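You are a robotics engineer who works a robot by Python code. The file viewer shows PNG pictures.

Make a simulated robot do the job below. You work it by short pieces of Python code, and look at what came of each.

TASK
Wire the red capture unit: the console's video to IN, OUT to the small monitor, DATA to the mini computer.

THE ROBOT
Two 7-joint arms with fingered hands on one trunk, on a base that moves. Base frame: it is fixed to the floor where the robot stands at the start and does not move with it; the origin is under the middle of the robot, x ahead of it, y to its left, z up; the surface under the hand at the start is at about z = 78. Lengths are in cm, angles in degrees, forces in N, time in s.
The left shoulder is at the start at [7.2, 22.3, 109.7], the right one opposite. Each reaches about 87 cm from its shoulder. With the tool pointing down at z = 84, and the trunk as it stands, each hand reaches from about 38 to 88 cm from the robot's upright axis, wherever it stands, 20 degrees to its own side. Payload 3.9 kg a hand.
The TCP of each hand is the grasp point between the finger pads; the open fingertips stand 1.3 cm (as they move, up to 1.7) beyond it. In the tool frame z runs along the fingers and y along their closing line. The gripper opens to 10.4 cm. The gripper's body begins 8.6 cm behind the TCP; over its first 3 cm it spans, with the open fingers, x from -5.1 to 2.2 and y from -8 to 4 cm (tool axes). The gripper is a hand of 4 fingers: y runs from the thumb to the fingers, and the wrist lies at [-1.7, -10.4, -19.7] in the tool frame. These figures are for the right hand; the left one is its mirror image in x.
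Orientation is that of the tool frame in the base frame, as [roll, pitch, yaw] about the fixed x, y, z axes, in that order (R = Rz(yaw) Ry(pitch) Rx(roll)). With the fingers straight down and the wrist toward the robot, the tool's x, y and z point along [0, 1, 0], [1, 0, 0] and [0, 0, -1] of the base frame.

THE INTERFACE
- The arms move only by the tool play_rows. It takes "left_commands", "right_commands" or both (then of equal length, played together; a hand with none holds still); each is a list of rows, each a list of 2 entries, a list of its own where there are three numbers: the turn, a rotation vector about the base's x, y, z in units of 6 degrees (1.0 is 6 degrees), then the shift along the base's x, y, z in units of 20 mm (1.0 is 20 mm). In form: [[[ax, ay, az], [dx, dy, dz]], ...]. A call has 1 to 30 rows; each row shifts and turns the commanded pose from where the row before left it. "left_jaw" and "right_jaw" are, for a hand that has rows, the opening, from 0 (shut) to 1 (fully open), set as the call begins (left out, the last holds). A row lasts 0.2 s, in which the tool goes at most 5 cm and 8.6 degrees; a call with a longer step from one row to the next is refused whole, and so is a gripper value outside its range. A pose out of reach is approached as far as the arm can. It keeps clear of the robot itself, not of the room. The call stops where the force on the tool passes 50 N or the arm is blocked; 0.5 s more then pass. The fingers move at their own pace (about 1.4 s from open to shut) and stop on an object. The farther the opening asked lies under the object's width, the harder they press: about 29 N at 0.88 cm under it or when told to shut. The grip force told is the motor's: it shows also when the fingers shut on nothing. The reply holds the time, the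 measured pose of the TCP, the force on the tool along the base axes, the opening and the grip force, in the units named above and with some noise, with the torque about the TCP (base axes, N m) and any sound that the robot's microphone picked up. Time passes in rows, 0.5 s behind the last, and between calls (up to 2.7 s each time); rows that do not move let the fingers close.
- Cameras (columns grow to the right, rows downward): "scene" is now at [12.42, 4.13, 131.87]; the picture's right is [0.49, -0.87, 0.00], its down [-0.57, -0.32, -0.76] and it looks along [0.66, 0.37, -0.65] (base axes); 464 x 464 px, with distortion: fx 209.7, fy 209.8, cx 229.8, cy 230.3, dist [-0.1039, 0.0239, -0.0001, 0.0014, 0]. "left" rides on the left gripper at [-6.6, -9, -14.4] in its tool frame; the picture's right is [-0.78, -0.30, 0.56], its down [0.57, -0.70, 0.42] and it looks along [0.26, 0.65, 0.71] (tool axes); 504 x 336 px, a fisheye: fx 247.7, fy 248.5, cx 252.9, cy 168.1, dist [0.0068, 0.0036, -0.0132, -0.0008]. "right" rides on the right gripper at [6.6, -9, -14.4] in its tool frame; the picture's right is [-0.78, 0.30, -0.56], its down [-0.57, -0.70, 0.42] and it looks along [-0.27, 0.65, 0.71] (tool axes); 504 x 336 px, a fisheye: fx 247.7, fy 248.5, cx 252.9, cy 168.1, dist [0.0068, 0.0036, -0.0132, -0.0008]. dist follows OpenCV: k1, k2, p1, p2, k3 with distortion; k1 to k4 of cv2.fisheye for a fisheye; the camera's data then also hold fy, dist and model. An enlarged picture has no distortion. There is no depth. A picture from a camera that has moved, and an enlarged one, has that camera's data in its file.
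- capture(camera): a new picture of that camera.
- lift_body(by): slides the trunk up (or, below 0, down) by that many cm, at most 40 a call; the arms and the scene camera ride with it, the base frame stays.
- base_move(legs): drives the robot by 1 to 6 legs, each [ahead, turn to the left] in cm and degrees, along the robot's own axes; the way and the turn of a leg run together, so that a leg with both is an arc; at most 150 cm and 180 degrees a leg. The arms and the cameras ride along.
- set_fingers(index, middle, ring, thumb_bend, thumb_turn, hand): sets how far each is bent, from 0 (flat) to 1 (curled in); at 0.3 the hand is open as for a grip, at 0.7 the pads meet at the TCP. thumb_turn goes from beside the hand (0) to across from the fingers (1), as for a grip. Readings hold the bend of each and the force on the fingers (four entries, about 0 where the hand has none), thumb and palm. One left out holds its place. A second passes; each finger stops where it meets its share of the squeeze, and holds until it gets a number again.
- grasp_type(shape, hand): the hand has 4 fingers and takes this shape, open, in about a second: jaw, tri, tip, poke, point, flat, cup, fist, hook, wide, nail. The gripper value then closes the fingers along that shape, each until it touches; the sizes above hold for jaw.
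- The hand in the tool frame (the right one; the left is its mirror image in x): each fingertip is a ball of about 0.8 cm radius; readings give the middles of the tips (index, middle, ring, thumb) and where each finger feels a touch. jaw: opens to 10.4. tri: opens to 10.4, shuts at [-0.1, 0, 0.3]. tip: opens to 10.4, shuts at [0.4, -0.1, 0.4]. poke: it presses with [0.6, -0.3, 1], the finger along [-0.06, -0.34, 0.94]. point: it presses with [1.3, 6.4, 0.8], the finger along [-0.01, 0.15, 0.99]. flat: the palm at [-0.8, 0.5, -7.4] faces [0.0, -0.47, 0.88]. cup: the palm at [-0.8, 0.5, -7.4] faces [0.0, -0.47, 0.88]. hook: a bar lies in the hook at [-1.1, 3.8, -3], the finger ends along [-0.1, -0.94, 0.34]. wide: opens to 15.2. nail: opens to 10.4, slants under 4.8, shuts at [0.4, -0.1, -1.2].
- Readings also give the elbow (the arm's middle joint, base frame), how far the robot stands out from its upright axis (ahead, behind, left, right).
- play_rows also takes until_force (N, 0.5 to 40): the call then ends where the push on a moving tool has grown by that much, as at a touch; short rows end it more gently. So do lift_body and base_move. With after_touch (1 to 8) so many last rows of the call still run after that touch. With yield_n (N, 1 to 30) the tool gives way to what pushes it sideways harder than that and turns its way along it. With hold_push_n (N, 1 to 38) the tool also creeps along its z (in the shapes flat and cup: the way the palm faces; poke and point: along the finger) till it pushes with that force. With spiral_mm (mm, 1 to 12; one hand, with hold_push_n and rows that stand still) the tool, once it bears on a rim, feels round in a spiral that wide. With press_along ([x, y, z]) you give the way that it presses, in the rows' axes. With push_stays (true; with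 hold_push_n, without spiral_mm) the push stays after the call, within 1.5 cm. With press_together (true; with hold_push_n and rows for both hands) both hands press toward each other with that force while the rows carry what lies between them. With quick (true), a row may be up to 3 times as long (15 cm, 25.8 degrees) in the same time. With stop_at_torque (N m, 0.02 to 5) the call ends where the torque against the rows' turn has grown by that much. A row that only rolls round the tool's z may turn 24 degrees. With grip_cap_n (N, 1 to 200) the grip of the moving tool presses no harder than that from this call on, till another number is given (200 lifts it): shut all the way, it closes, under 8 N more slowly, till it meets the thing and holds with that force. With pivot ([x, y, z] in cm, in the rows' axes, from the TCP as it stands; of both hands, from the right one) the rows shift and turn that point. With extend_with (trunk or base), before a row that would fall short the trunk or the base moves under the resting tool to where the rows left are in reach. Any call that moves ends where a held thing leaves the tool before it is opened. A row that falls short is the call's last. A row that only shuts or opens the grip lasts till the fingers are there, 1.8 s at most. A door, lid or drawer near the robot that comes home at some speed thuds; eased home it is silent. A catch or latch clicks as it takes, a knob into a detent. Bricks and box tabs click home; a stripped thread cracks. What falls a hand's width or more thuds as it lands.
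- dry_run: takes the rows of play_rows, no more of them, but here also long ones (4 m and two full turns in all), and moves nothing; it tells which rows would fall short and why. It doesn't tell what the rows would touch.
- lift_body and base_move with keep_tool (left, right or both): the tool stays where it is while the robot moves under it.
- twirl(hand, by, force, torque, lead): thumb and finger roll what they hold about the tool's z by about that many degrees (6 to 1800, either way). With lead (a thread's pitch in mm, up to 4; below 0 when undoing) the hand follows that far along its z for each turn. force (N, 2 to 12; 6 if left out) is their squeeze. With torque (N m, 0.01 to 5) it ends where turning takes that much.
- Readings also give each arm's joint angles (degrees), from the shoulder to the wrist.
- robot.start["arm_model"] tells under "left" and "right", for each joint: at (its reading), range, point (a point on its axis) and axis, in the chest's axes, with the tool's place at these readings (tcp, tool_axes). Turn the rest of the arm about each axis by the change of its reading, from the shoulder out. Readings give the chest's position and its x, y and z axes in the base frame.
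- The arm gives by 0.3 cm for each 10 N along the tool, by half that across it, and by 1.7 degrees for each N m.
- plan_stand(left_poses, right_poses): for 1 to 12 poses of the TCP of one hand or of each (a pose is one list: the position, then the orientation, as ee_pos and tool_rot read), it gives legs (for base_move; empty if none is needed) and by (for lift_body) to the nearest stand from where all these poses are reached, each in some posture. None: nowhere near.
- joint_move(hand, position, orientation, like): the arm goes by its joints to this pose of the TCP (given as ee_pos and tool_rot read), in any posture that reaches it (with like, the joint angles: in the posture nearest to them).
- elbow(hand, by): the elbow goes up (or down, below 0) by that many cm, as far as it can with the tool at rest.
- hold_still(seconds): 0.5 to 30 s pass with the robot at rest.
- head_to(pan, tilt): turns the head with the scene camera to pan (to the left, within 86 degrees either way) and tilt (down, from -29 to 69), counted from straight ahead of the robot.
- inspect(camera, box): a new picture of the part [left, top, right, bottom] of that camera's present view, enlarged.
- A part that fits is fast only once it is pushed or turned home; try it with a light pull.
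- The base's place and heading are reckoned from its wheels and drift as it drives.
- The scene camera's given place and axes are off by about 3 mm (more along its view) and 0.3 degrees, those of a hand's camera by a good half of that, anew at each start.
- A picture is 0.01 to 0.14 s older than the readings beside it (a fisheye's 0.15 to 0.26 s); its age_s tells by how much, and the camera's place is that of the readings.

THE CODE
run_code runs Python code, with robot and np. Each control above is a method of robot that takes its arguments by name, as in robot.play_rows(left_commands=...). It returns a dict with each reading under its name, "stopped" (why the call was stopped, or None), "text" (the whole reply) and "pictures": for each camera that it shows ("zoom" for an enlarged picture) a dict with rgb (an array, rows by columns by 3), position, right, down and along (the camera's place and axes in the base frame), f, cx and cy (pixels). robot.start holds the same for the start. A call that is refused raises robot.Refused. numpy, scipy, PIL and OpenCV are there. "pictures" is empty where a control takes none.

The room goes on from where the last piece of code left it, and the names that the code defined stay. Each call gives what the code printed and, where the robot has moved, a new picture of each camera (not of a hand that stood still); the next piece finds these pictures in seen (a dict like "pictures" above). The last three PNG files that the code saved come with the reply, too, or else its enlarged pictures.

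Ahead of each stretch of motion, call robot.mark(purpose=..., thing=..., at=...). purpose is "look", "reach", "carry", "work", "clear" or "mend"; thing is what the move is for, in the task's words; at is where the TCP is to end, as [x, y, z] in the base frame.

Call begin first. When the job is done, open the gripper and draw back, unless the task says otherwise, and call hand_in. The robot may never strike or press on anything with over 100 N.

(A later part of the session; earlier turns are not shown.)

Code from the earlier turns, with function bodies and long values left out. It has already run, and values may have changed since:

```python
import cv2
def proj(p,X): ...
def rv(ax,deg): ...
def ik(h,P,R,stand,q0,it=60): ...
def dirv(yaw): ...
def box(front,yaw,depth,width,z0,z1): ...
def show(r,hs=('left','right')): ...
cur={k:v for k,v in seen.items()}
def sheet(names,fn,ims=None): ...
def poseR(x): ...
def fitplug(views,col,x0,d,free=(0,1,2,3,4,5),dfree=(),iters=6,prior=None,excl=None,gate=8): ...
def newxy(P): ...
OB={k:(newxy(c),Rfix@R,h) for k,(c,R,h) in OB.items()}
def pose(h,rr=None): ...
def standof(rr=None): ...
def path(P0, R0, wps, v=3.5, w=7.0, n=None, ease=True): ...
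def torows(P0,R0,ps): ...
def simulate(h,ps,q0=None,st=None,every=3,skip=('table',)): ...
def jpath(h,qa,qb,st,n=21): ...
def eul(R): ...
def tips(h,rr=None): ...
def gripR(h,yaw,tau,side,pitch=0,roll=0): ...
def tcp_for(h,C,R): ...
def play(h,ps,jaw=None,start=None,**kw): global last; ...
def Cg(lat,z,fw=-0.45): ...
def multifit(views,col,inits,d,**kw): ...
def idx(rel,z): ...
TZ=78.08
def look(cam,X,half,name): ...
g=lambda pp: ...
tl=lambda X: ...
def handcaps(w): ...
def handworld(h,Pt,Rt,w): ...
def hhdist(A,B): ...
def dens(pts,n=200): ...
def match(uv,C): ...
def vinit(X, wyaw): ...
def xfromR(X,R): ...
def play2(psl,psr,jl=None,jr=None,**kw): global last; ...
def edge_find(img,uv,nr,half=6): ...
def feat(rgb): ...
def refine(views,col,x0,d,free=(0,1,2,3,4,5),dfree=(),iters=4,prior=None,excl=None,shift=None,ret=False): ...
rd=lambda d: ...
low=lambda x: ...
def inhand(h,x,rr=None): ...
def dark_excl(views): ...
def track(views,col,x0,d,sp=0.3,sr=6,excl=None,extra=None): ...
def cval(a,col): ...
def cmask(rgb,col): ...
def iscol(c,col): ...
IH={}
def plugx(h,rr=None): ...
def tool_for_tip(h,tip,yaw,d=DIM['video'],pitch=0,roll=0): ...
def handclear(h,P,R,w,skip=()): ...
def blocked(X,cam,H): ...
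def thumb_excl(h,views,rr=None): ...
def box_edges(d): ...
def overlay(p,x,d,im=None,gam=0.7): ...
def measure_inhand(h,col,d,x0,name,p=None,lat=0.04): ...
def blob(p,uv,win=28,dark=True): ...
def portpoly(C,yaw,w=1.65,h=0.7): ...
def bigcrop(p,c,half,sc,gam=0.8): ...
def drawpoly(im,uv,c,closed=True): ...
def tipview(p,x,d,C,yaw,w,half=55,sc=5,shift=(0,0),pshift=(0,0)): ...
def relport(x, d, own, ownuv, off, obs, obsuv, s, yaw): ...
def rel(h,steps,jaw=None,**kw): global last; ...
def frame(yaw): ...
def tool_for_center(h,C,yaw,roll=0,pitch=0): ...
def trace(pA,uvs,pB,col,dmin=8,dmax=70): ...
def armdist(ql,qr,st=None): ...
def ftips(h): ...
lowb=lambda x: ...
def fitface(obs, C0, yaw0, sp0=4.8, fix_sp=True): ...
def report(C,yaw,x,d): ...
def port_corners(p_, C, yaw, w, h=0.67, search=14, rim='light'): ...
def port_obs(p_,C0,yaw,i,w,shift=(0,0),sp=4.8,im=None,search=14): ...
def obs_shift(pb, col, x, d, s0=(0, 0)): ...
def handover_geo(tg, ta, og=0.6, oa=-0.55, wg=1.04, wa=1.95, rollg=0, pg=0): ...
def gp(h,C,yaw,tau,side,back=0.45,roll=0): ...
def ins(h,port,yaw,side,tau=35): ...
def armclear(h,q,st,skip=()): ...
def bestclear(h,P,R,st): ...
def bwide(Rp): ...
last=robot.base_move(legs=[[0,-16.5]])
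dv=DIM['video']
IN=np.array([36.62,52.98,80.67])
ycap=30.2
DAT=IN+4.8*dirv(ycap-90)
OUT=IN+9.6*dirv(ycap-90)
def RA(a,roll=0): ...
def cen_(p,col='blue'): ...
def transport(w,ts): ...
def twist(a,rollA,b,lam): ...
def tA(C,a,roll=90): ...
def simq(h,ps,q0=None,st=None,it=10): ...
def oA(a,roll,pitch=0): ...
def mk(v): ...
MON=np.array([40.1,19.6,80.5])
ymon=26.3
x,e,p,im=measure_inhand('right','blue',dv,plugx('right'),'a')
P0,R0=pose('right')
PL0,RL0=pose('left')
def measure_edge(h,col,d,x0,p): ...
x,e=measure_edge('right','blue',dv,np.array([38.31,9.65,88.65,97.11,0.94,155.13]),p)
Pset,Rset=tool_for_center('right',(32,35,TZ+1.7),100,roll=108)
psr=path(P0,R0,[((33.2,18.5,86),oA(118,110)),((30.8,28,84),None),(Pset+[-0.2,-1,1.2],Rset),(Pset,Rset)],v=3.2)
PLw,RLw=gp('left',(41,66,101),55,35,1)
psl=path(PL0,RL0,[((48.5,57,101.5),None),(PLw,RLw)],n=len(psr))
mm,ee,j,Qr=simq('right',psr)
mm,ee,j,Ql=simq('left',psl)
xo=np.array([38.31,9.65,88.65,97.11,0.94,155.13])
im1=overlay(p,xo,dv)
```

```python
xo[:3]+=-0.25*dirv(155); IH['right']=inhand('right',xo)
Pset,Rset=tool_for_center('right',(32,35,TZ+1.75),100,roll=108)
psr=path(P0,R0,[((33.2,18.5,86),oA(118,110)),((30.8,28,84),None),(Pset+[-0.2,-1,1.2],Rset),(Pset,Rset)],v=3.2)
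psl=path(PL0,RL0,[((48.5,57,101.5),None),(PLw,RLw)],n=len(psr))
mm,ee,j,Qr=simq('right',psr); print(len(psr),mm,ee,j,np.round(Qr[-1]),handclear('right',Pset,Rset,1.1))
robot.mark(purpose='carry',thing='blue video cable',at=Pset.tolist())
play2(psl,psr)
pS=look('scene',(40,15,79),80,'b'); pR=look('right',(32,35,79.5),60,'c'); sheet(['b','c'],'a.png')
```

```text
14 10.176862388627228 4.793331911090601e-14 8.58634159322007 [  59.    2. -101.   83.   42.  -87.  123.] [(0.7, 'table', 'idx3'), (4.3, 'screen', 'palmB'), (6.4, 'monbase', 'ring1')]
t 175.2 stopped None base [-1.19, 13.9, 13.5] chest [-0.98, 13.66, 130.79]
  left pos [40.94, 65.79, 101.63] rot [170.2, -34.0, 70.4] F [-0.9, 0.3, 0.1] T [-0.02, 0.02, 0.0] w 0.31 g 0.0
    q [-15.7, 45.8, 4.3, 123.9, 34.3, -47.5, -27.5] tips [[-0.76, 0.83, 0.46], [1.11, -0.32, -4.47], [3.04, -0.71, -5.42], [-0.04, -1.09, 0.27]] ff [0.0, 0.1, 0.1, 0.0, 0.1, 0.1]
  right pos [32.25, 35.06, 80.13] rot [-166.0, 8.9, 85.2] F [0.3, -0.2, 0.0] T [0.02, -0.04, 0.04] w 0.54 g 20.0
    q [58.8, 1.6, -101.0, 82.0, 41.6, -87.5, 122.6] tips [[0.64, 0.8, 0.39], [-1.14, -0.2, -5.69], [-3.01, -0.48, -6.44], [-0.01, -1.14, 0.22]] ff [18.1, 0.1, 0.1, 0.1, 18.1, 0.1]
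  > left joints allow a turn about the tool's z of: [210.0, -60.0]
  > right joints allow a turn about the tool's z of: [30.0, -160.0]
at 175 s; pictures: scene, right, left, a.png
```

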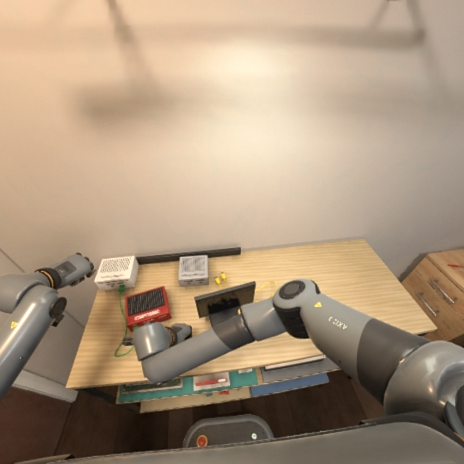

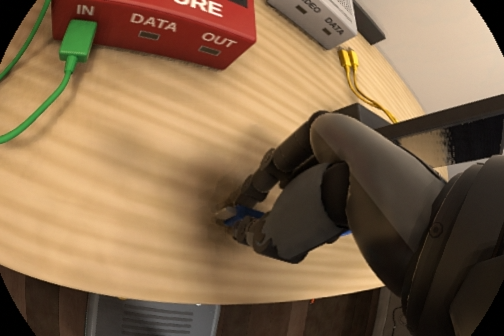

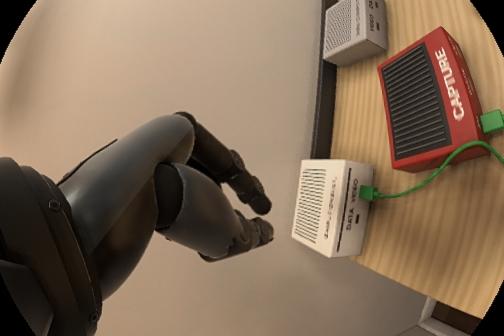

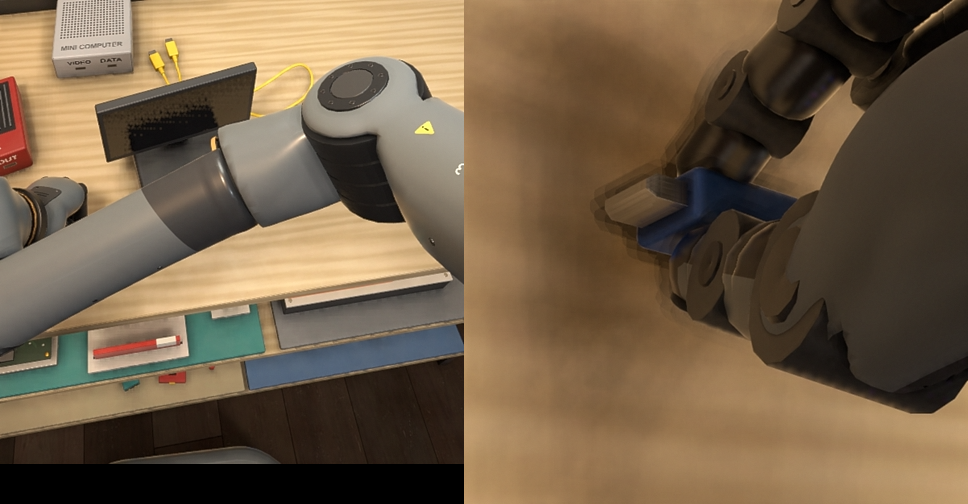

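```python
print(tips('right'),plugx('right'))
robot.mark(purpose='clear',thing='blue video cable plug',at=[32.2,35,82])
rel('right',[[0,0,-0.25],[0,0,0],[0,0,0.2],[0,0,0.4],[0,0,0.7],[0,0,0.8]],jaw=0.36)
print(tips('right'))
pR=look('right',(32.5,35,79),55,'c'); sheet(None,'a.png',[g(pR)])
```

```text
(array([32.98, 35.54, 79.47]), array([31.09, 35.16, 80.19])) [ 32.18  34.92  79.83 107.89   0.19  99.67]
t 177.0 stopped None base [-1.19, 13.9, 13.5] chest [-1.0, 13.67, 130.78]
  right pos [32.19, 35.19, 82.09] rot [-166.1, 8.9, 85.3] F [0.2, 0.1, -0.1] T [0.04, -0.04, 0.01] w 3.78 g 0.1
    q [59.7, 3.2, -99.2, 85.8, 41.8, -90.1, 122.8] tips [[0.88, 2.58, 0.44], [-1.09, -0.43, -4.57], [-3.0, -0.77, -5.45], [-0.07, -2.81, 0.27]] ff [0.0, 0.0, 0.0, 0.0, 0.0, 0.1]
  > right joints allow a turn about the tool's z of: [40.0, -90.0]
(array([34.64, 35.7 , 80.92]), array([29.41, 35.41, 82.51]))
at 177 s; pictures: scene, right, a.png
```

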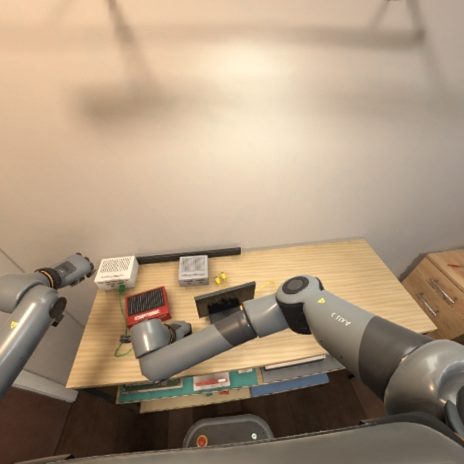

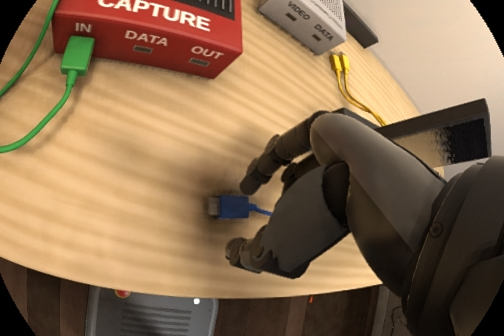

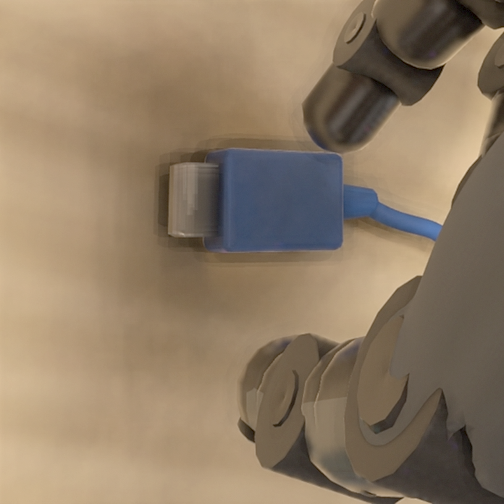

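```python
cur.update(seen)
exc=thumb_excl('right',[pR])
xA,e=multifit([pR],'blue',[np.array([33,35,TZ+0.52,r_,0,y_]) for r_ in (0,-15,15) for y_ in (95,110)],dv,free=(0,1,3,5),excl=exc); xA,_,e=refine([pR],'blue',xA,dv,free=(0,1,3,5),excl=exc); print(xA,e)
x2,_,e=refine([pR],'blue',xA,dv,excl=exc); print('free',x2,e)
im=overlay(pR,xA,dv)
pC=look('right',DAT*0.5+OUT*0.5,55,'c'); imC=g(pC).copy()
obs=port_obs(pC,IN,ycap,1,1.42,im=imC)+port_obs(pC,IN,ycap,2,1.65,im=imC); f_=fitface(obs,IN,ycap)
sheet(None,'a.png',[im,imC])
```

```text
[ 33.33  34.85  78.6    4.24   0.   116.74] (0.59, 144)
free [ 33.24  35.01  78.93   0.15  -4.92 117.22] (0.23, 145)
 port 1 score 25.0 moved [11.8 10.4]
 port 2 score 25.0 moved [12.6 10. ]
face [36.38 52.62 81.01 30.09  4.8   0.67] res 0.5 0.2
at 177 s; pictures: a.png
```

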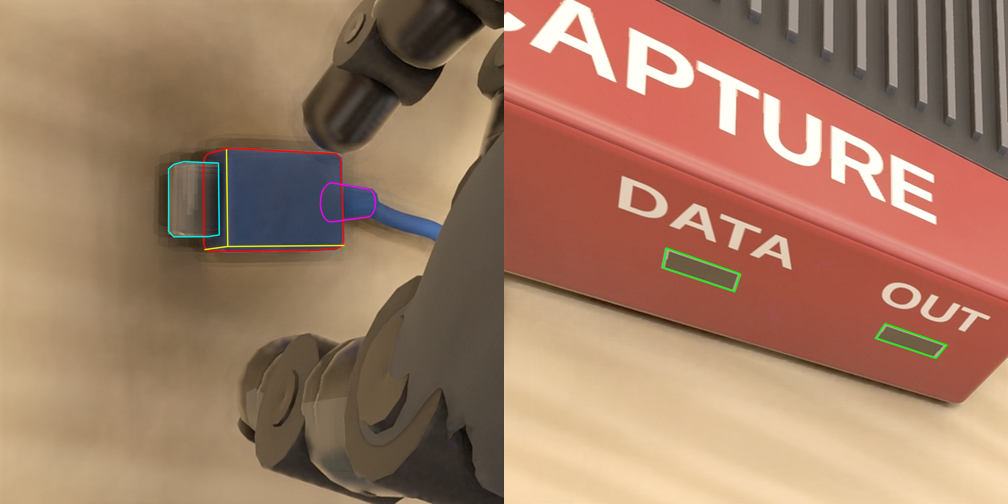

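```python
xA[3]=0; st=standof()
for dy,tau in ((0,35),(0,30),(-6,35),(-12,35)):
    P,R=gp('left',(xA[0],xA[1],TZ+1.0),xA[5]+dy,tau,1); q,e,m,_=ik('left',P,R,st,[-15,14,-52,93,-58,-80,60])
    print(dy,tau,handclear('left',P,R,3.3,skip=('table',)),np.round(q),round(m),armclear('left',q,st))
PLi,RLi=ins('left',OUT,ycap,1); HLi=handworld('left',PLi,RLi,1.95)
qLi=ik('left',PLi,RLi,st,[0,45,-40,100,-20,-30,30])[0]; print('left at OUT',np.round(qLi))
def holdR(h,hy,lean_f,lean_s):
    # hy: yaw of tool y (thumb->fingers); lean_f: fingers tilt toward hy; lean_s: toward the left of hy
    R=np.array([dirv(hy+90),dirv(hy),[0,0,-1.]]).T
    return rv(dirv(hy),lean_s)@rv(dirv(hy+90),-lean_f)@R
res=[]
for hy in (80,100,120,140,160):
  for lf in (-15,0,15):
    for ls in (-20,0,20):
      for back in (4.5,6.5):
        C=OUT+back*dirv(ycap)+1.5*dirv(ycap+90); C[2]=83.35+1.0
        R=holdR('right',hy,lf,ls); P=C-R@np.array([0.4,-0.1,0.4]); H=handworld('right',P,R,0.3)
        q,e,m,_=ik('right',P,R,st,[70,25,-105,95,10,-45,80],30)
        if e>0.3: continue
        cam=P+R@[6.6,-9,-14.4]; tipv=OUT-0.4*dirv(ycap)
        res.append((hy,lf,ls,back,round(m),hhdist(H,HLi)[0],armdist(qLi,q)[0],armclear('right',q,st)[:2],handclear('right',P,R,0.3,skip=('cap',))[0][:2],round((OUT-cam)@dirv(ycap),1),blocked(tipv,cam,HLi)[0]))
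for r_ in res:
    if r_[4]>12 and r_[5]>2.5 and r_[6]>2 and r_[7][0]>3: print(r_)
```

```text
0 35 [(2.4, 'screen', 'palmA'), (4.2, 'monbase', 'palmA'), (8.4, 'cap', 'idx2')] [-11.  -3. -44.  80. -63. -89.  65.] 20 (5.1, 'monbase', 'flange')
0 30 [(2.7, 'screen', 'palmA'), (5.1, 'monbase', 'palmA'), (8.4, 'cap', 'idx2')] [-12.  -0. -45.  85. -60. -86.  66.] 23 (6.0, 'monbase', 'flange')
-6 35 [(2.8, 'screen', 'palmA'), (4.3, 'monbase', 'palmA'), (8.7, 'cap', 'idx2')] [-12.   1. -46.  84. -63. -85.  62.] 24 (5.8, 'monbase', 'flange')
-12 35 [(3.2, 'screen', 'idx1'), (4.3, 'monbase', 'palmA'), (8.9, 'cap', 'mid1')] [-13.   4. -48.  87. -63. -81.  60.] 27 (6.4, 'monbase', 'flange')
left at OUT [ -6.  52. -46. 102. -27. -11.  23.]
at 177 s; pictures: none, as the robot has not moved
```

```python
print(len(res))
res.sort(key=lambda r:-min(r[4]/4,r[5],r[6],r[7][0]))
for r_ in res[:25]: print(r_)
```

```text
29
(100, -15, -20, 6.5, 11, 2.96, 2.8, (7.9, 'screen'), (5.4, 'table'), np.float64(5.9), -1.1)
(120, -15, -20, 6.5, 8, 4.11, 3.32, (5.4, 'screen'), (5.4, 'table'), np.float64(5.0), -1.0)
(140, -15, -20, 4.5, 13, 2.38, 1.78, (3.1, 'screen'), (3.1, 'screen'), np.float64(4.7), -0.1)
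(100, 0, 0, 4.5, 14, 2.5, 1.72, (2.8, 'screen'), (5.5, 'screen'), np.float64(4.4), -0.7)
(100, -15, -20, 4.5, 16, 2.21, 1.58, (7.4, 'screen'), (5.4, 'table'), np.float64(7.9), -1.2)
(80, -15, 0, 4.5, 5, 2.54, 2.12, (9.8, 'screen'), (5.5, 'table'), np.float64(3.3), -0.8)
(80, -15, -20, 6.5, 5, 1.31, 1.12, (9.1, 'screen'), (5.4, 'table'), np.float64(5.4), 0.1)
(120, 0, -20, 6.5, 18, 3.77, 3.13, (1.1, 'screen'), (2.6, 'screen'), np.float64(4.4), -0.2)
(140, 0, -20, 4.5, 12, 2.18, 1.76, (1.0, 'screen'), (1.0, 'screen'), np.float64(2.7), 0.2)
(80, 0, 0, 4.5, 24, 1.8, 0.86, (3.2, 'screen'), (5.2, 'screen'), np.float64(6.0), -1.3)
(80, 0, -20, 6.5, 21, 0.85, 0.85, (3.4, 'screen'), (5.7, 'table'), np.float64(7.6), -1.5)
(100, 0, -20, 6.5, 22, 3.0, 2.03, (0.7, 'screen'), (5.1, 'screen'), np.float64(6.8), -0.7)
(100, 0, -20, 4.5, 26, 1.32, 0.65, (0.7, 'screen'), (4.4, 'screen'), np.float64(8.8), -0.9)
(80, 0, 0, 6.5, 2, 3.69, 2.26, (0.8, 'screen'), (5.8, 'table'), np.float64(4.0), -0.6)
(80, 0, -20, 4.5, 24, 0.94, 0.34, (3.9, 'screen'), (5.7, 'table'), np.float64(9.6), -0.6)
(80, -15, -20, 4.5, 11, 0.3, 0.35, (8.6, 'screen'), (5.4, 'table'), np.float64(7.4), -0.7)
(120, 0, -20, 4.5, 22, 2.08, 1.53, (-0.5, 'screen'), (2.4, 'screen'), np.float64(6.4), -0.7)
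(80, 15, -20, 4.5, 31, -0.36, -0.92, (0.5, 'screen'), (1.5, 'screen'), np.float64(11.1), -1.5)
(80, 15, -20, 6.5, 28, 1.29, 0.32, (-1.1, 'screen'), (1.3, 'screen'), np.float64(9.1), -0.6)
(100, 15, 0, 6.5, 15, 3.98, 2.7, (-1.8, 'screen'), (2.1, 'screen'), np.float64(3.6), -0.1)
(100, 15, 0, 4.5, 24, 2.05, 1.02, (-2.3, 'screen'), (1.8, 'screen'), np.float64(5.6), -0.5)
(120, 15, -20, 6.5, 17, 3.74, 3.24, (-2.5, 'screen'), (-0.0, 'screen'), np.float64(3.5), 0.2)
(120, 15, -20, 4.5, 25, 2.05, 1.5, (-2.9, 'screen'), (-1.2, 'screen'), np.float64(5.5), -0.2)
(80, 15, 0, 4.5, 32, 0.91, -0.32, (-3.3, 'screen'), (-0.4, 'screen'), np.float64(8.3), -0.8)
(80, 15, 20, 6.5, 17, 3.59, 1.94, (-3.6, 'screen'), (3.5, 'screen'), np.float64(2.8), -0.2)
at 177 s; pictures: none, as the robot has not moved
```

```python
res=[]
for hy in (100,110,120):
  for lf in (-18,-12,-6):
    for ls in (-24,-16,-8):
      for back,lat in ((5.5,0),(5.5,1.5),(6.5,0),(4.5,0)):
        C=OUT+back*dirv(ycap)+lat*dirv(ycap+90); C[2]=83.35+1.0
        R=holdR('right',hy,lf,ls); P=C-R@np.array([0.4,-0.1,0.4]); H=handworld('right',P,R,0.3)
        q,e,m,_=ik('right',P,R,st,[70,5,-105,55,30,-55,100],24)
        if e>0.3: continue
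        cam=P+R@[6.6,-9,-14.4]; tipv=OUT-0.4*dirv(ycap)
        res.append((hy,lf,ls,back,lat,round(m),hhdist(H,HLi)[0],armdist(qLi,q)[0],armclear('right',q,st)[:2],round((OUT-cam)@dirv(ycap),1),blocked(tipv,cam,HLi)[0],np.round(q).astype(int).tolist()))
res.sort(key=lambda r:-min(r[5]/4.5,r[6],r[7],r[8][0]))
for r_ in res[:8]: print(r_)
```

```text
(100, -12, -16, 6.5, 0, 15, 3.83, 2.89, (7.0, 'screen'), np.float64(5.3), -1.4, [81, -8, -111, 50, 82, -28, -3])
(120, -18, -16, 5.5, 0, 13, 3.44, 2.96, (6.4, 'screen'), np.float64(5.1), -0.8, [80, -10, -105, 46, 94, -35, -35])
(120, -6, -16, 6.5, 0, 13, 4.33, 3.71, (2.9, 'screen'), np.float64(3.8), 0.1, [80, -9, -134, 29, 0, 30, 78])
(100, -12, -8, 5.5, 0, 13, 3.3, 2.74, (8.1, 'screen'), np.float64(4.3), -0.8, [78, -10, -102, 42, 95, -36, -21])
(110, -18, -24, 6.5, 0, 15, 3.4, 2.71, (6.7, 'screen'), np.float64(6.5), -1.3, [80, -8, -112, 53, 67, -31, 0])
(110, -18, -16, 5.5, 0, 13, 3.22, 2.66, (8.3, 'screen'), np.float64(5.6), -1.5, [80, -10, -108, 47, 87, -35, -18])
(110, -12, -24, 6.5, 0, 18, 3.19, 2.62, (4.1, 'screen'), np.float64(6.6), -0.8, [85, -5, -120, 58, 66, -19, 9])
(100, -18, -24, 6.5, 0, 13, 2.48, 2.48, (7.1, 'screen'), np.float64(6.6), -1.5, [77, -10, -108, 50, 60, -37, 9])
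at 177 s; pictures: none, as the robot has not moved
```

```python
Ch=OUT+6.0*dirv(ycap); Ch[2]=84.35; Rh=holdR('right',112,-14,-19); Ph=Ch-Rh@np.array([0.4,-0.1,0.4])
Q_,r_,N_=handworld('right',Ph,Rh,0.3); print(sorted([(round(float(z),1),n) for z,n in zip(Q_[:,2]-r_-83.35,N_)])[:12])
P0,R0=pose('right'); PL0,RL0=pose('left')
PLa,RLa=gp('left',(xA[0],xA[1],TZ+1.0),xA[5]-3,35,1)
N=20
psr=path(P0,R0,[((34,37,88),None),((41,43,91.5),None),(Ph+[0,0,4],Rh)],n=12); psr=psr+[psr[-1]]*(N-12)
psl=[(PL0,RL0)]*3+path(PL0,RL0,[((31,58,99),None),((29,45,92),None),(PLa+[-0.5,0,4.0],RLa)],n=N-3)
mm,ee,j,Qr=simq('right',psr); print(mm,ee,j,np.round(Qr[-1])); mm,ee,j,Ql=simq('left',psl); print(mm,ee,j,np.round(Ql[-1]))
for k in range(0,N,2): print(k,armdist(Ql[k],Qr[k]),hhdist(handworld('left',*psl[k],3.3),handworld('right',*psr[k],2))[0],handclear('right',*psr[k],2,skip=('table',))[0],armclear('right',Qr[k],st),handclear('left',*psl[k],3.3,skip=('table',))[0],armclear('left',Ql[k],st))
print(max(np.linalg.norm(r_[1]) for r_ in torows(PL0,RL0,psl))*2,max(np.linalg.norm(r_[0]) for r_ in torows(PL0,RL0,psl))*6,max(np.linalg.norm(r_[0]) for r_ in torows(P0,R0,psr))*6)
```

```text
[(-0.2, 'idx3'), (0.1, 'idx3'), (0.4, 'idx3'), (0.6, 'idx3'), (0.6, 'th3'), (0.9, 'idx3'), (1.0, 'idx2'), (1.1, 'idx3'), (1.1, 'th3'), (1.3, 'idx2'), (1.6, 'th3'), (1.7, 'idx2')]
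22.573693045815308 2.3851350563650914e-12 17.78145486912484 [  85.   -0. -106.   62.   78.  -31.  -11.]
1.0 0.06355689991064335 12.450587508823144 [-30. -22. -31.  88. -90. -68.  53.]
0 (12.4, 'fore', 'wrist') 12.98 (4.2, 'screen', 'palmB') (8.5, 'screen', 'flange') (17.3, 'cap', 'idx3') (25.7, 'cap', 'cam')
2 (10.85, 'fore', 'wrist') 11.94 (4.8, 'screen', 'palmB') (8.4, 'screen', 'flange') (17.3, 'cap', 'idx3') (25.7, 'cap', 'cam')
4 (9.55, 'fore', 'wrist') 10.4 (6.7, 'screen', 'ring2') (8.2, 'screen', 'flange') (17.1, 'cap', 'idx3') (25.8, 'cap', 'flange')
6 (8.05, 'fore', 'cam') 8.88 (6.5, 'cap', 'idx3') (8.6, 'screen', 'flange') (16.2, 'cap', 'idx3') (25.3, 'cap', 'flange')
8 (7.8, 'palm', 'flange') 6.41 (6.0, 'cap', 'idx3') (9.2, 'screen', 'flange') (14.2, 'cap', 'idx3') (24.6, 'cap', 'flange')
10 (5.76, 'palm', 'fore') 6.68 (4.1, 'cap', 'idx3') (8.6, 'screen', 'cam') (12.3, 'cap', 'idx3') (21.6, 'screen', 'flange')
12 (4.82, 'palm', 'fore') 4.89 (3.6, 'cap', 'idx3') (7.7, 'screen', 'cam') (11.2, 'cap', 'idx3') (17.5, 'screen', 'flange')
14 (4.77, 'palm', 'cam') 4.62 (3.6, 'cap', 'idx3') (7.7, 'screen', 'cam') (10.5, 'cap', 'idx3') (13.9, 'screen', 'flange')
16 (5.48, 'palm', 'cam') 5.38 (3.6, 'cap', 'idx3') (7.7, 'screen', 'cam') (6.8, 'screen', 'palmA') (10.6, 'screen', 'flange')
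18 (7.77, 'palm', 'cam') 7.64 (3.6, 'cap', 'idx3') (7.7, 'screen', 'cam') (3.6, 'screen', 'idx1') (8.3, 'screen', 'flange')
2.7824439627676854 4.696194007983733 11.465680251355003
at 177 s; pictures: none, as the robot has not moved
```

```python
N=20
psr=path(P0,R0,[((34,37,88),None),((41,43,91.5),None),(Ph+[0,0,4],Rh)],n=17); psr=psr+[psr[-1]]*(N-17)
psl=[(PL0,RL0)]*2+path(PL0,RL0,[((31,58,99),None),((28,45,92),None),(PLa+[-0.5,0,4.0],RLa)],n=N-2)
mm,ee,j,Qr=simq('right',psr); print(mm,ee,j,np.round(Qr[-1])); mm,ee,j,Ql=simq('left',psl); print(mm,ee,j)
for k in range(0,N,2): print(k,np.round(Ql[k]).astype(int),armdist(Ql[k],Qr[k]),hhdist(handworld('left',*psl[k],3.3),handworld('right',*psr[k],2))[0])
rl=torows(PL0,RL0,psl); rr=torows(P0,R0,psr); print(max(np.linalg.norm(r_[0]) for r_ in rr)*6)
print(robot.dry_run(left_commands=rl,right_commands=rr)['text'])
ps2=psl+path(*psl[-1],[(PLa,RLa)],n=3); print(robot.dry_run(left_commands=torows(PL0,RL0,ps2),right_commands=rr+[[[0,0,0],[0,0,0]]]*3)['text'])
```

```text
22.62308366783171 1.6834612800414795e-12 13.928332932261387 [  84.   -0. -106.   62.   78.  -31.  -11.]
1.0 0.06879128246686587 11.305417659983434
0 [-16  46   4 124  35 -47 -28] (12.56, 'fore', 'wrist') 13.13
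2 [-17  45   5 125  32 -48 -26] (10.77, 'fore', 'wrist') 11.42
4 [-25  38   4 133  20 -50 -20] (8.01, 'cam', 'cam') 8.01
6 [-32  28  -2 139   2 -52 -15] (4.87, 'cam', 'cam') 4.87
8 [-36  15 -12 139 -20 -53  -8] (3.52, 'cam', 'cam') 3.48
10 [-41   4 -22 135 -41 -50   0] (1.84, 'flange', 'cam') 1.65
12 [-46  -5 -29 127 -61 -48  13] (2.61, 'palm', 'cam') 2.36
14 [-46 -12 -33 117 -77 -51  29] (4.34, 'palm', 'cam') 4.34
16 [-41 -18 -33 104 -87 -58  42] (6.04, 'palm', 'cam') 5.93
18 [-33 -22 -31  91 -90 -65  51] (7.9, 'palm', 'cam') 7.74
7.694074905514551
every row is in reach
left fingertips at the last pose, as now bent (base frame): [[33.9, 34.8, 83.1], [33.0, 32.7, 87.9], [31.9, 33.2, 89.7], [31.9, 34.1, 83.3]]
right fingertips at the last pose, as now bent (base frame): [[45.5, 49.8, 87.5], [46.1, 48.4, 93.4], [47.6, 48.8, 94.9], [47.8, 45.4, 89.2]]
every row is in reach
left fingertips at the last pose, as now bent (base frame): [[34.4, 34.8, 79.1], [33.6, 32.7, 83.9], [32.4, 33.2, 85.7], [32.4, 34.1, 79.3]]
right fingertips at the last pose, as now bent (base frame): [[45.5, 49.8, 87.5], [46.1, 48.4, 93.4], [47.6, 48.8, 94.9], [47.8, 45.4, 89.2]]
at 177 s; pictures: scene
```

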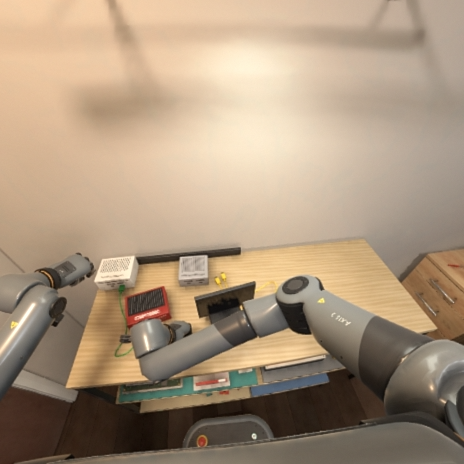

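```python
N=22
psr=path(P0,R0,[((34,37,88),None),((41,43,91.5),None),(Ph+[0,0,4],Rh)],n=17); psr=psr+[psr[-1]]*(N-17)
psl=[(PL0,RL0)]*5+path(PL0,RL0,[((32,60,93),None),((27.5,46,88.5),None),(PLa+[-0.4,0,3.5],RLa)],n=N-5)
mm,ee,j,Qr=simq('right',psr); mm,ee,j,Ql=simq('left',psl); print(mm,ee,j,np.round(Ql[-1]))
dmin=min(min(armdist(Ql[k],Qr[k])[0],hhdist(handworld('left',*psl[k],3.3),handworld('right',*psr[k],2))[0]) for k in range(N)); cm=min(handclear('left',P,R,3.3,skip=('table',))[0] for P,R in psl); print(dmin,cm)
if dmin>3 and cm[0]>2.5:
    robot.mark(purpose='reach',thing='blue video cable plug (left hand); capture unit, to steady it (right hand)',at=PLa.tolist())
    play2(psl,psr,jl=0.33,jr=0.0)
    pL=look('left',xA[:3],50,'c'); pS=look('scene',(42,5,79),70,'b'); sheet(None,'a.png',[g(pL),np.array(pS['rgb'])])
```

```text
1.0 0.1487302930624146 14.510410692733146 [-29. -22. -30.  87. -90. -68.  53.]
4.49 (2.9, 'screen', 'idx1')
t 182.0 stopped None base [-1.19, 13.9, 13.5] chest [-0.89, 13.72, 130.66]
  left pos [33.05, 34.45, 83.17] rot [170.6, -33.9, 128.5] F [0.4, 0.3, 0.7] T [-0.02, 0.01, 0.02] w 3.34 g 0.1
    q [-10.3, 2.9, -49.4, 90.4, -59.5, -93.2, 59.7] tips [[-0.87, 2.43, 0.38], [1.11, -0.32, -4.47], [3.04, -0.71, -5.42], [-0.01, -2.61, 0.28]] ff [0.1, 0.0, 0.0, 0.0, 0.0, 0.0]
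  right pos [46.75, 47.88, 88.74] rot [-165.9, 19.3, -157.9] F [0.9, 0.1, 0.0] T [0.01, 0.0, -0.01] w 0.02 g 20.2
    q [84.5, 0.0, -105.7, 63.1, 77.0, -31.0, -9.8] tips [[0.63, -0.77, 0.01], [-1.13, -0.18, -5.74], [-2.99, -0.39, -6.45], [-0.49, 0.23, -0.04]] ff [0.0, 0.0, 0.1, 0.1, 0.1, 0.1]
  > left joints allow a turn about the tool's z of: [80.0, -30.0]
  > right joints allow a turn about the tool's z of: [0.0, 0.0]
at 182 s; pictures: scene, right, left, a.png
```

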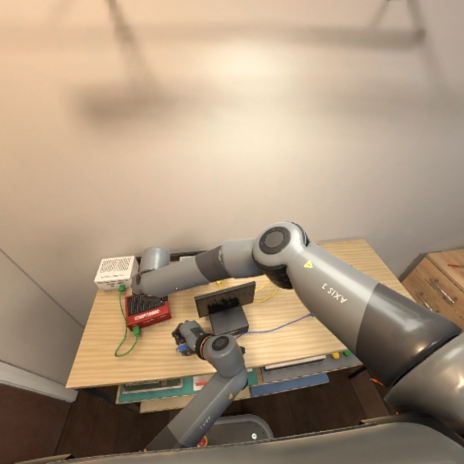

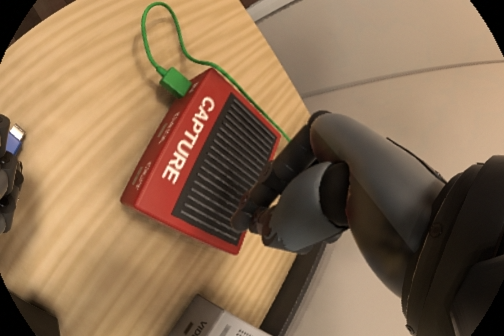

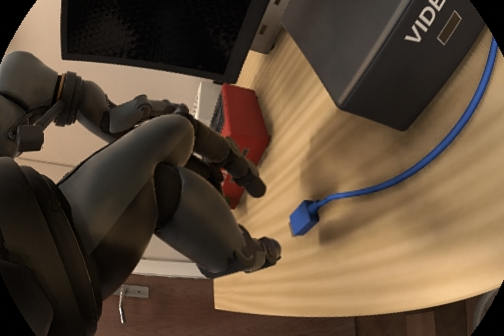

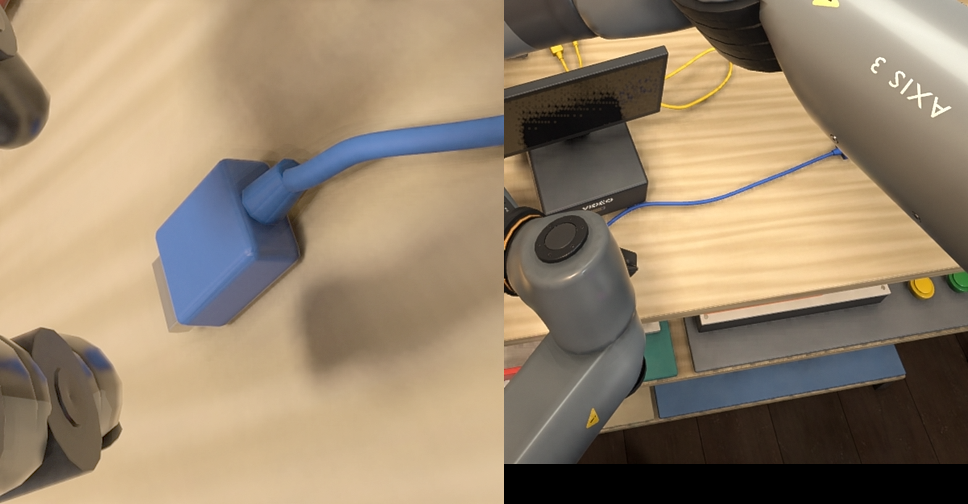

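```python
cur.update(seen)
exc=thumb_excl('left',[pL])
xA2,e=multifit([pL],'blue',[xA+[dx,dy,0,0,0,0] for dx in (-0.3,0.3) for dy in (-0.3,0.3)],dv,free=(0,1,5),excl=exc); xA2,_,e=refine([pL],'blue',xA2,dv,free=(0,1,5),excl=exc); print(xA2,e)
x2,_,e=refine([pL],'blue',xA2,dv,excl=exc); print('free',x2,e)
x3,_,e=refine([pL],'blue',xA2,dv,free=(0,1,3,4,5),excl=exc); print('z fixed',x3,e)
sheet(None,'a.png',[overlay(pL,xA2,dv),overlay(pL,x2,dv)]); print(tips('left'))
```

```text
[ 33.11  35.1   78.6    0.     0.   116.87] (0.25, 188)
free [ 33.12  35.18  78.55  -0.86   0.35 116.66] (0.22, 189)
z fixed [ 33.11  35.11  78.6   -0.32   0.6  116.47] (0.23, 187)
(array([35.43, 35.41, 82.7 ]), array([30.83, 33.18, 82.58]))
at 182 s; pictures: a.png
```

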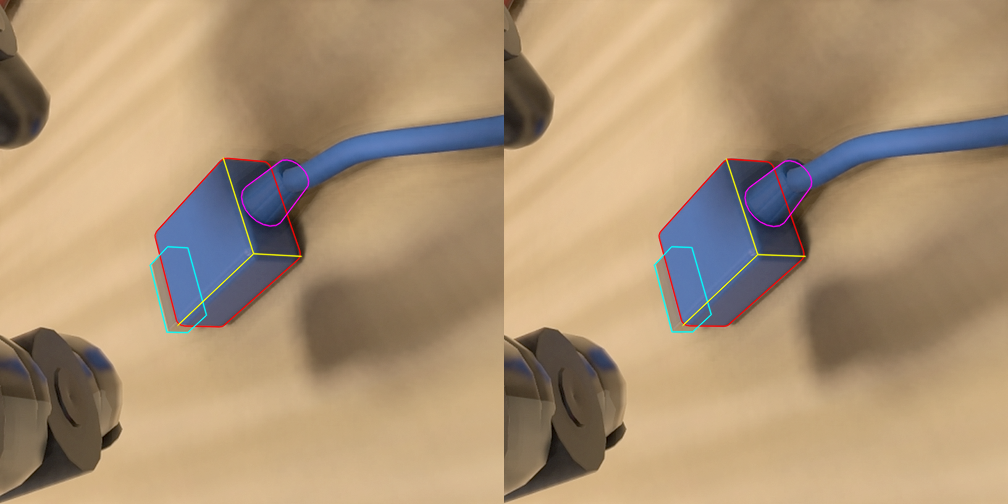

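```python
def down_to_pinch(h,x,tau,side,back=0.45,dy=0,ztip=1.12):
    P0,R0=pose(h); R=gripR(h,x[5]+dy,tau,side); f=np.array(last[h+'_fingertips']); mid=(f[0]+f[3])/2
    C=x[:3]-back*dirv(x[5]); C[2]=TZ+ztip; P=C-R@mid
    print('tip heights',(P+R@f[0])[2]-TZ,(P+R@f[3])[2]-TZ,handclear(h,P,R,3.3,skip=('table',))[:2])
    return P0,R0,P,R
P0,R0,P,R=down_to_pinch('left',xA2,35,1,ztip=1.3)
ps=path(P0,R0,[(P+[0,0,1.3],R),(P,R)],v=1.5)
ps+=[(P-[0,0,0.12*k],R) for k in range(1,5)]
play('left',ps,until_force=2.5)
print([t_-[0,0,TZ] for t_ in tips('left')],last.get('left_touch'))
pL=look('left',xA2[:3],45,'c'); sheet(None,'a.png',[overlay(pL,xA2,dv)])
```

```text
tip heights 1.3676045419107083 1.232395458089286 [(2.6, 'screen', 'palmA'), (4.7, 'monbase', 'palmA')]
t 184.8 stopped stopped in row 9 (left hand): the force on the tool changed by as much as was asked; the commanded pose now lies on the row's line, as far along as the tool got base [-1.19, 13.9, 13.5] chest [-0.89, 13.69, 130.66]
  left pos [33.17, 34.82, 79.69] rot [170.7, -34.0, 131.9] F [-0.4, -0.2, 0.4] T [-0.02, 0.04, -0.01] w 3.43 g 0.1
    q [-8.5, 0.8, -47.4, 81.9, -58.7, -91.8, 65.7] tips [[-0.87, 2.43, 0.38], [1.11, -0.32, -4.47], [3.04, -0.71, -5.42], [-0.01, -2.61, 0.28]] ff [0.1, 0.0, 0.0, 0.0, 0.8, 0.0]
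  > left joints allow a turn about the tool's z of: [100.0, -20.0]
  > stopped in row 9 (left hand): the force on the tool changed by as much as was asked; the commanded pose now lies on the row's line, as far along as the tool got
[array([35.49, 35.92,  1.14]), array([31.03, 33.41,  1.03])] [None, None, None, [-0.4, -3.02, 1.33]]
at 185 s; pictures: scene, left, a.png
```

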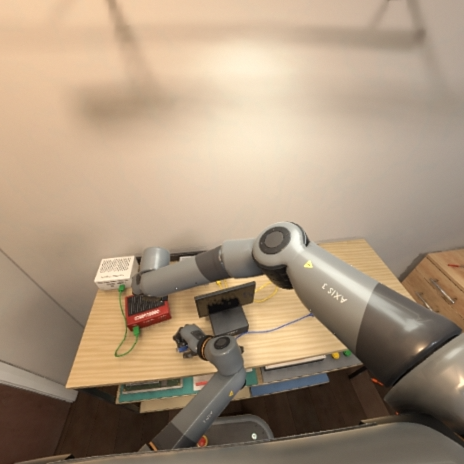

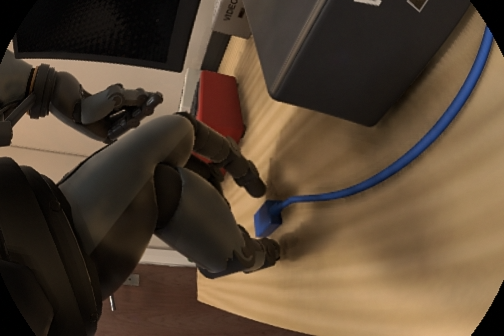

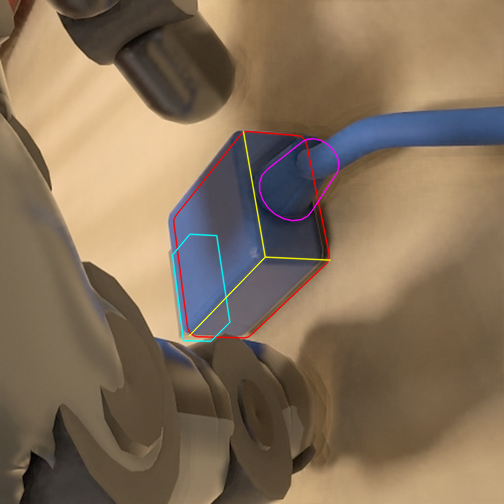

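```python
P0,R0=pose('left'); ti,tt=tips('left'); Rr=rv(dirv(xA2[5]),1.2); P=tt+Rr@(P0-tt); R=Rr@R0
f=np.array(last['left_fingertips']); print((P+R@f[0])[2]-TZ,(P+R@f[3])[2]-TZ)
play('left',[(P,R)]+[(P,R)]*5,jaw=0,grip_cap_n=18)
print([t_-[0,0,TZ] for t_ in tips('left')],last.get('left_touch'))
x,e,p,im=measure_inhand('left','blue',dv,xA2,'c'); print(x,e); sheet(None,'a.png',[im])
```

```text
1.0311732368831201 1.0256523207797272
t 186.4 stopped None base [-1.19, 13.9, 13.5] chest [-0.87, 13.69, 130.66]
  left pos [33.15, 34.87, 79.64] rot [171.7, -34.2, 131.3] F [0.4, -0.4, -0.4] T [-0.01, 0.02, -0.01] w 1.27 g 18.1
    q [-8.5, 0.6, -47.1, 82.2, -58.1, -91.8, 64.8] tips [[-0.86, 1.38, 0.41], [1.12, -0.29, -5.13], [3.01, -0.67, -5.86], [0.44, -1.54, 0.17]] ff [16.7, 0.0, 0.0, 0.0, 16.7, 0.0]
  > left joints allow a turn about the tool's z of: [100.0, -20.0]
[array([34.61, 35.36,  0.91]), array([31.64, 34.32,  1.48])] [[-0.59, 0.92, 0.38], None, None, [0.09, -0.92, 0.22]]
  spread [0.   0.   0.   0.01 0.01 0.01] tips in plug [-0.39 -1.54  0.49] [-0.35  1.66  0.73]
[ 33.    35.19  78.66   5.93  -0.33 109.98] (0.22, 138)
at 186 s; pictures: scene, left, a.png
```

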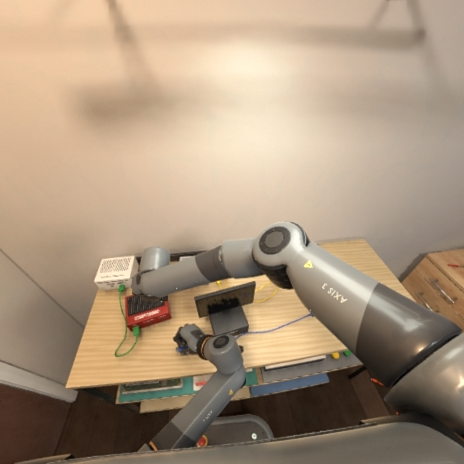

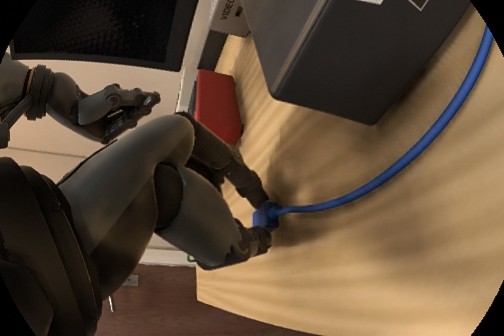

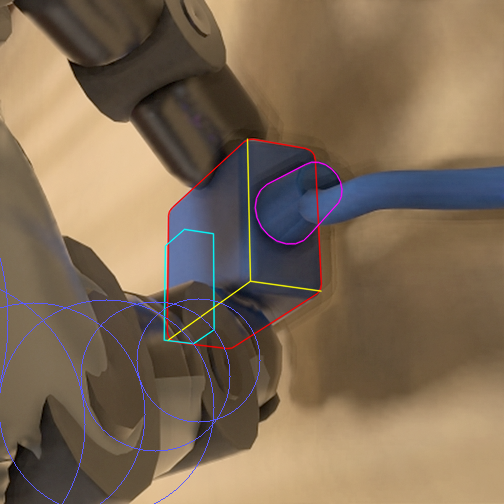

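```python
IH['left']=inhand('left',x); PL0,RL0=pose('left'); P0,R0=pose('right')
print([poseR(x).T@(PL0+RL0@np.array(t_)-x[:3]) for t_ in (last['left_touch'][0],last['left_touch'][3])])
Pp,Rp=tool_for_tip('left',OUT-2.0*dirv(ycap)+[0,0,0.1],ycap)
Pm,Rm=tool_for_center('left',(33.5,38.5,81.8),85)
psl=path(PL0,RL0,[(PL0+[0,0.3,1.5],RL0),(Pm,Rm),(Pp,Rp)],v=2.0,w=7)
psr=path(P0,R0,[(Ph+[0,0,1.0],Rh)],n=len(psl))
mm,ee,j,Ql=simq('left',psl); print(len(psl),mm,ee,j,np.round(Ql[-1])); mm,ee,j,Qr=simq('right',psr); print(mm,ee,j)
dmin=min(min(armdist(a_,b_)[0],hhdist(handworld('left',*pl,1.95),handworld('right',*pr,0.5))[0]) for a_,b_,pl,pr in zip(Ql,Qr,psl,psr)); cm=min(handclear('left',P,R,1.95,skip=('table',))[0] for P,R in psl); print(dmin,cm)
if dmin>2.5 and cm[0]>1.5:
    robot.mark(purpose='carry',thing='blue video cable plug to OUT of the capture unit',at=Pp.tolist())
    play2(psl,psr,jr=0.05)
    x,e,p,im=measure_inhand('left','blue',dv,plugx('left'),'c'); print(x,e,plugx('left'))
    pR=look('right',OUT-1.5*dirv(ycap),45,'b'); sheet(None,'a.png',[im,g(pR)])
```

```text
[array([-0.33, -1.01,  0.55]), array([-0.42,  0.95,  0.64])]
15 22.61542572033423 9.288480733543767e-11 8.39292195341313 [-10.  54. -46. 103. -58. -13.  61.]
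19.25876250790023 3.1582864317842224e-13 0.6169410771380299
5.28 (2.6, 'screen', 'palmA')
t 189.7 stopped None base [-1.19, 13.9, 13.5] chest [-1.0, 13.8, 130.63]
  left pos [37.4, 42.44, 81.77] rot [165.5, -31.6, 55.1] F [-0.4, -0.7, -0.5] T [0.01, -0.01, -0.03] w 1.17 g 18.2
    q [-9.2, 54.5, -46.1, 102.5, -58.3, -13.2, 61.0] tips [[-0.86, 1.38, 0.41], [1.17, -0.19, -5.87], [2.95, -0.42, -6.36], [-0.01, -1.67, 0.23]] ff [17.8, 0.0, 0.1, 0.0, 17.6, 0.0]
  right pos [46.89, 48.1, 85.95] rot [-166.2, 19.1, -158.0] F [0.1, -0.5, -0.3] T [-0.03, -0.01, 0.02] w 0.58 g 0.0
    q [73.9, -2.9, -97.2, 55.8, 68.7, -35.7, -16.8] tips [[0.77, 1.01, 0.42], [-1.05, -0.33, -4.63], [-3.01, -0.75, -5.49], [-0.06, -1.11, 0.34]] ff [0.0, 0.0, 0.0, 0.1, 0.0, 0.0]
  > left joints allow a turn about the tool's z of: [80.0, -110.0]
  > right joints allow a turn about the tool's z of: [70.0, -10.0]
  spread [0.   0.   0.   0.04 0.01 0.01] tips in plug [-0.61 -1.54  0.46] [-0.65  1.62  0.73]
[37.81 42.6  80.65 -5.97  0.43 35.22] (0.23, 117) [37.73 42.56 80.79  0.13  0.02 30.43]
at 190 s; pictures: scene, right, left, a.png
```

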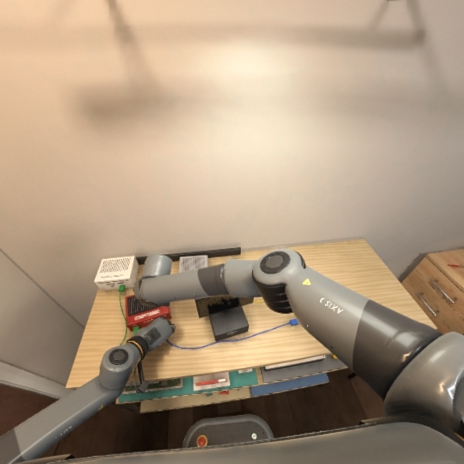

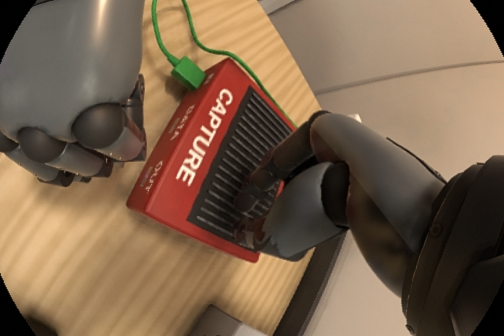

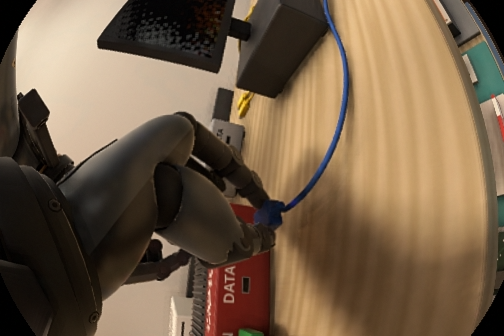

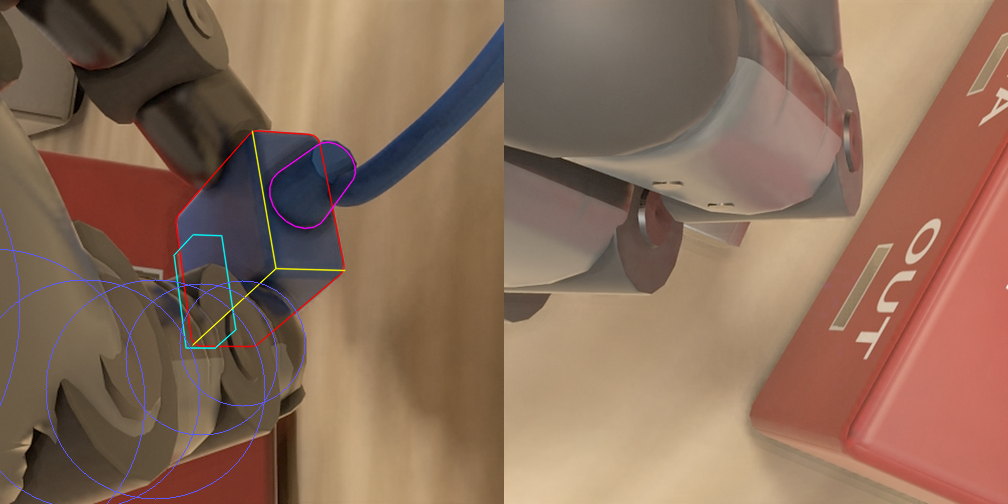

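```python
IH['left']=inhand('left',x)
print([t_-[0,0,83.35] for t_ in tips('right')])
robot.mark(purpose='work',thing='steady the capture unit',at=Ph.tolist())
rel('right',[[0,0,-0.4]]*4,until_force=4)
rel('right',[[0,0,0]]*4,hold_push_n=12,press_along=[0,0,-1],push_stays=True)
show(last,('left',))
pLf=look('left',DAT,60,'a'); pRf=look('right',(OUT+DAT)/2-1.0*dirv(ycap),60,'b'); sheet(None,'a.png',[g(pLf),g(pRf)])
```

```text
[array([46.08, 48.72,  1.73]), array([47.4 , 47.05,  2.56])]
t 191.0 stopped stopped in row 4 (right hand): the force on the tool changed by as much as was asked; the commanded pose now lies on the row's line, as far along as the tool got base [-1.19, 13.9, 13.5] chest [-1.1, 13.73, 130.75]
  right pos [46.8, 48.14, 85.28] rot [-166.1, 19.2, -158.0] F [-0.5, 0.6, 2.0] T [0.0, 0.02, -0.02] w 0.35 g 0.2
    q [73.1, -3.8, -97.2, 54.1, 68.9, -35.2, -17.8] tips [[0.69, 0.91, 0.35], [-1.05, -0.33, -4.63], [-3.01, -0.75, -5.49], [-0.06, -1.11, 0.34]] ff [2.1, 0.1, 0.0, 0.0, 0.0, 0.0]
  > right joints allow a turn about the tool's z of: [0.0, -10.0]
  > stopped in row 4 (right hand): the force on the tool changed by as much as was asked; the commanded pose now lies on the row's line, as far along as the tool got
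t 192.3 stopped None base [-1.19, 13.9, 13.5] chest [-1.05, 13.59, 130.78]
  right pos [46.84, 48.19, 85.22] rot [-166.3, 19.3, -158.1] F [0.2, 1.1, 10.9] T [0.03, 0.04, -0.01] w 0.5 g 0.0
    q [72.7, -4.6, -97.2, 52.8, 69.1, -34.8, -18.5] tips [[0.73, 0.61, 0.3], [-1.05, -0.33, -4.63], [-3.01, -0.75, -5.49], [-0.06, -1.11, 0.34]] ff [11.2, 0.0, 0.0, 0.1, 0.0, 0.1]
  > right joints allow a turn about the tool's z of: [0.0, -10.0]
t 192.3 stopped None base [-1.19, 13.9, 13.5] chest [-1.05, 13.59, 130.78]
  left pos [37.3, 42.39, 81.81] rot [165.5, -31.6, 55.0] F [-0.3, -0.1, 0.0] T [0.02, 0.02, 0.05] w 1.17 g 17.6
    q [-9.2, 54.5, -46.2, 102.5, -58.3, -13.3, 61.0] tips [[-0.86, 1.38, 0.41], [1.17, -0.19, -5.87], [2.95, -0.42, -6.36], [-0.01, -1.67, 0.23]] ff [17.8, 0.0, 0.0, 0.0, 17.6, 0.0]
  > right joints allow a turn about the tool's z of: [0.0, -10.0]
at 192 s; pictures: scene, right, a.png
```

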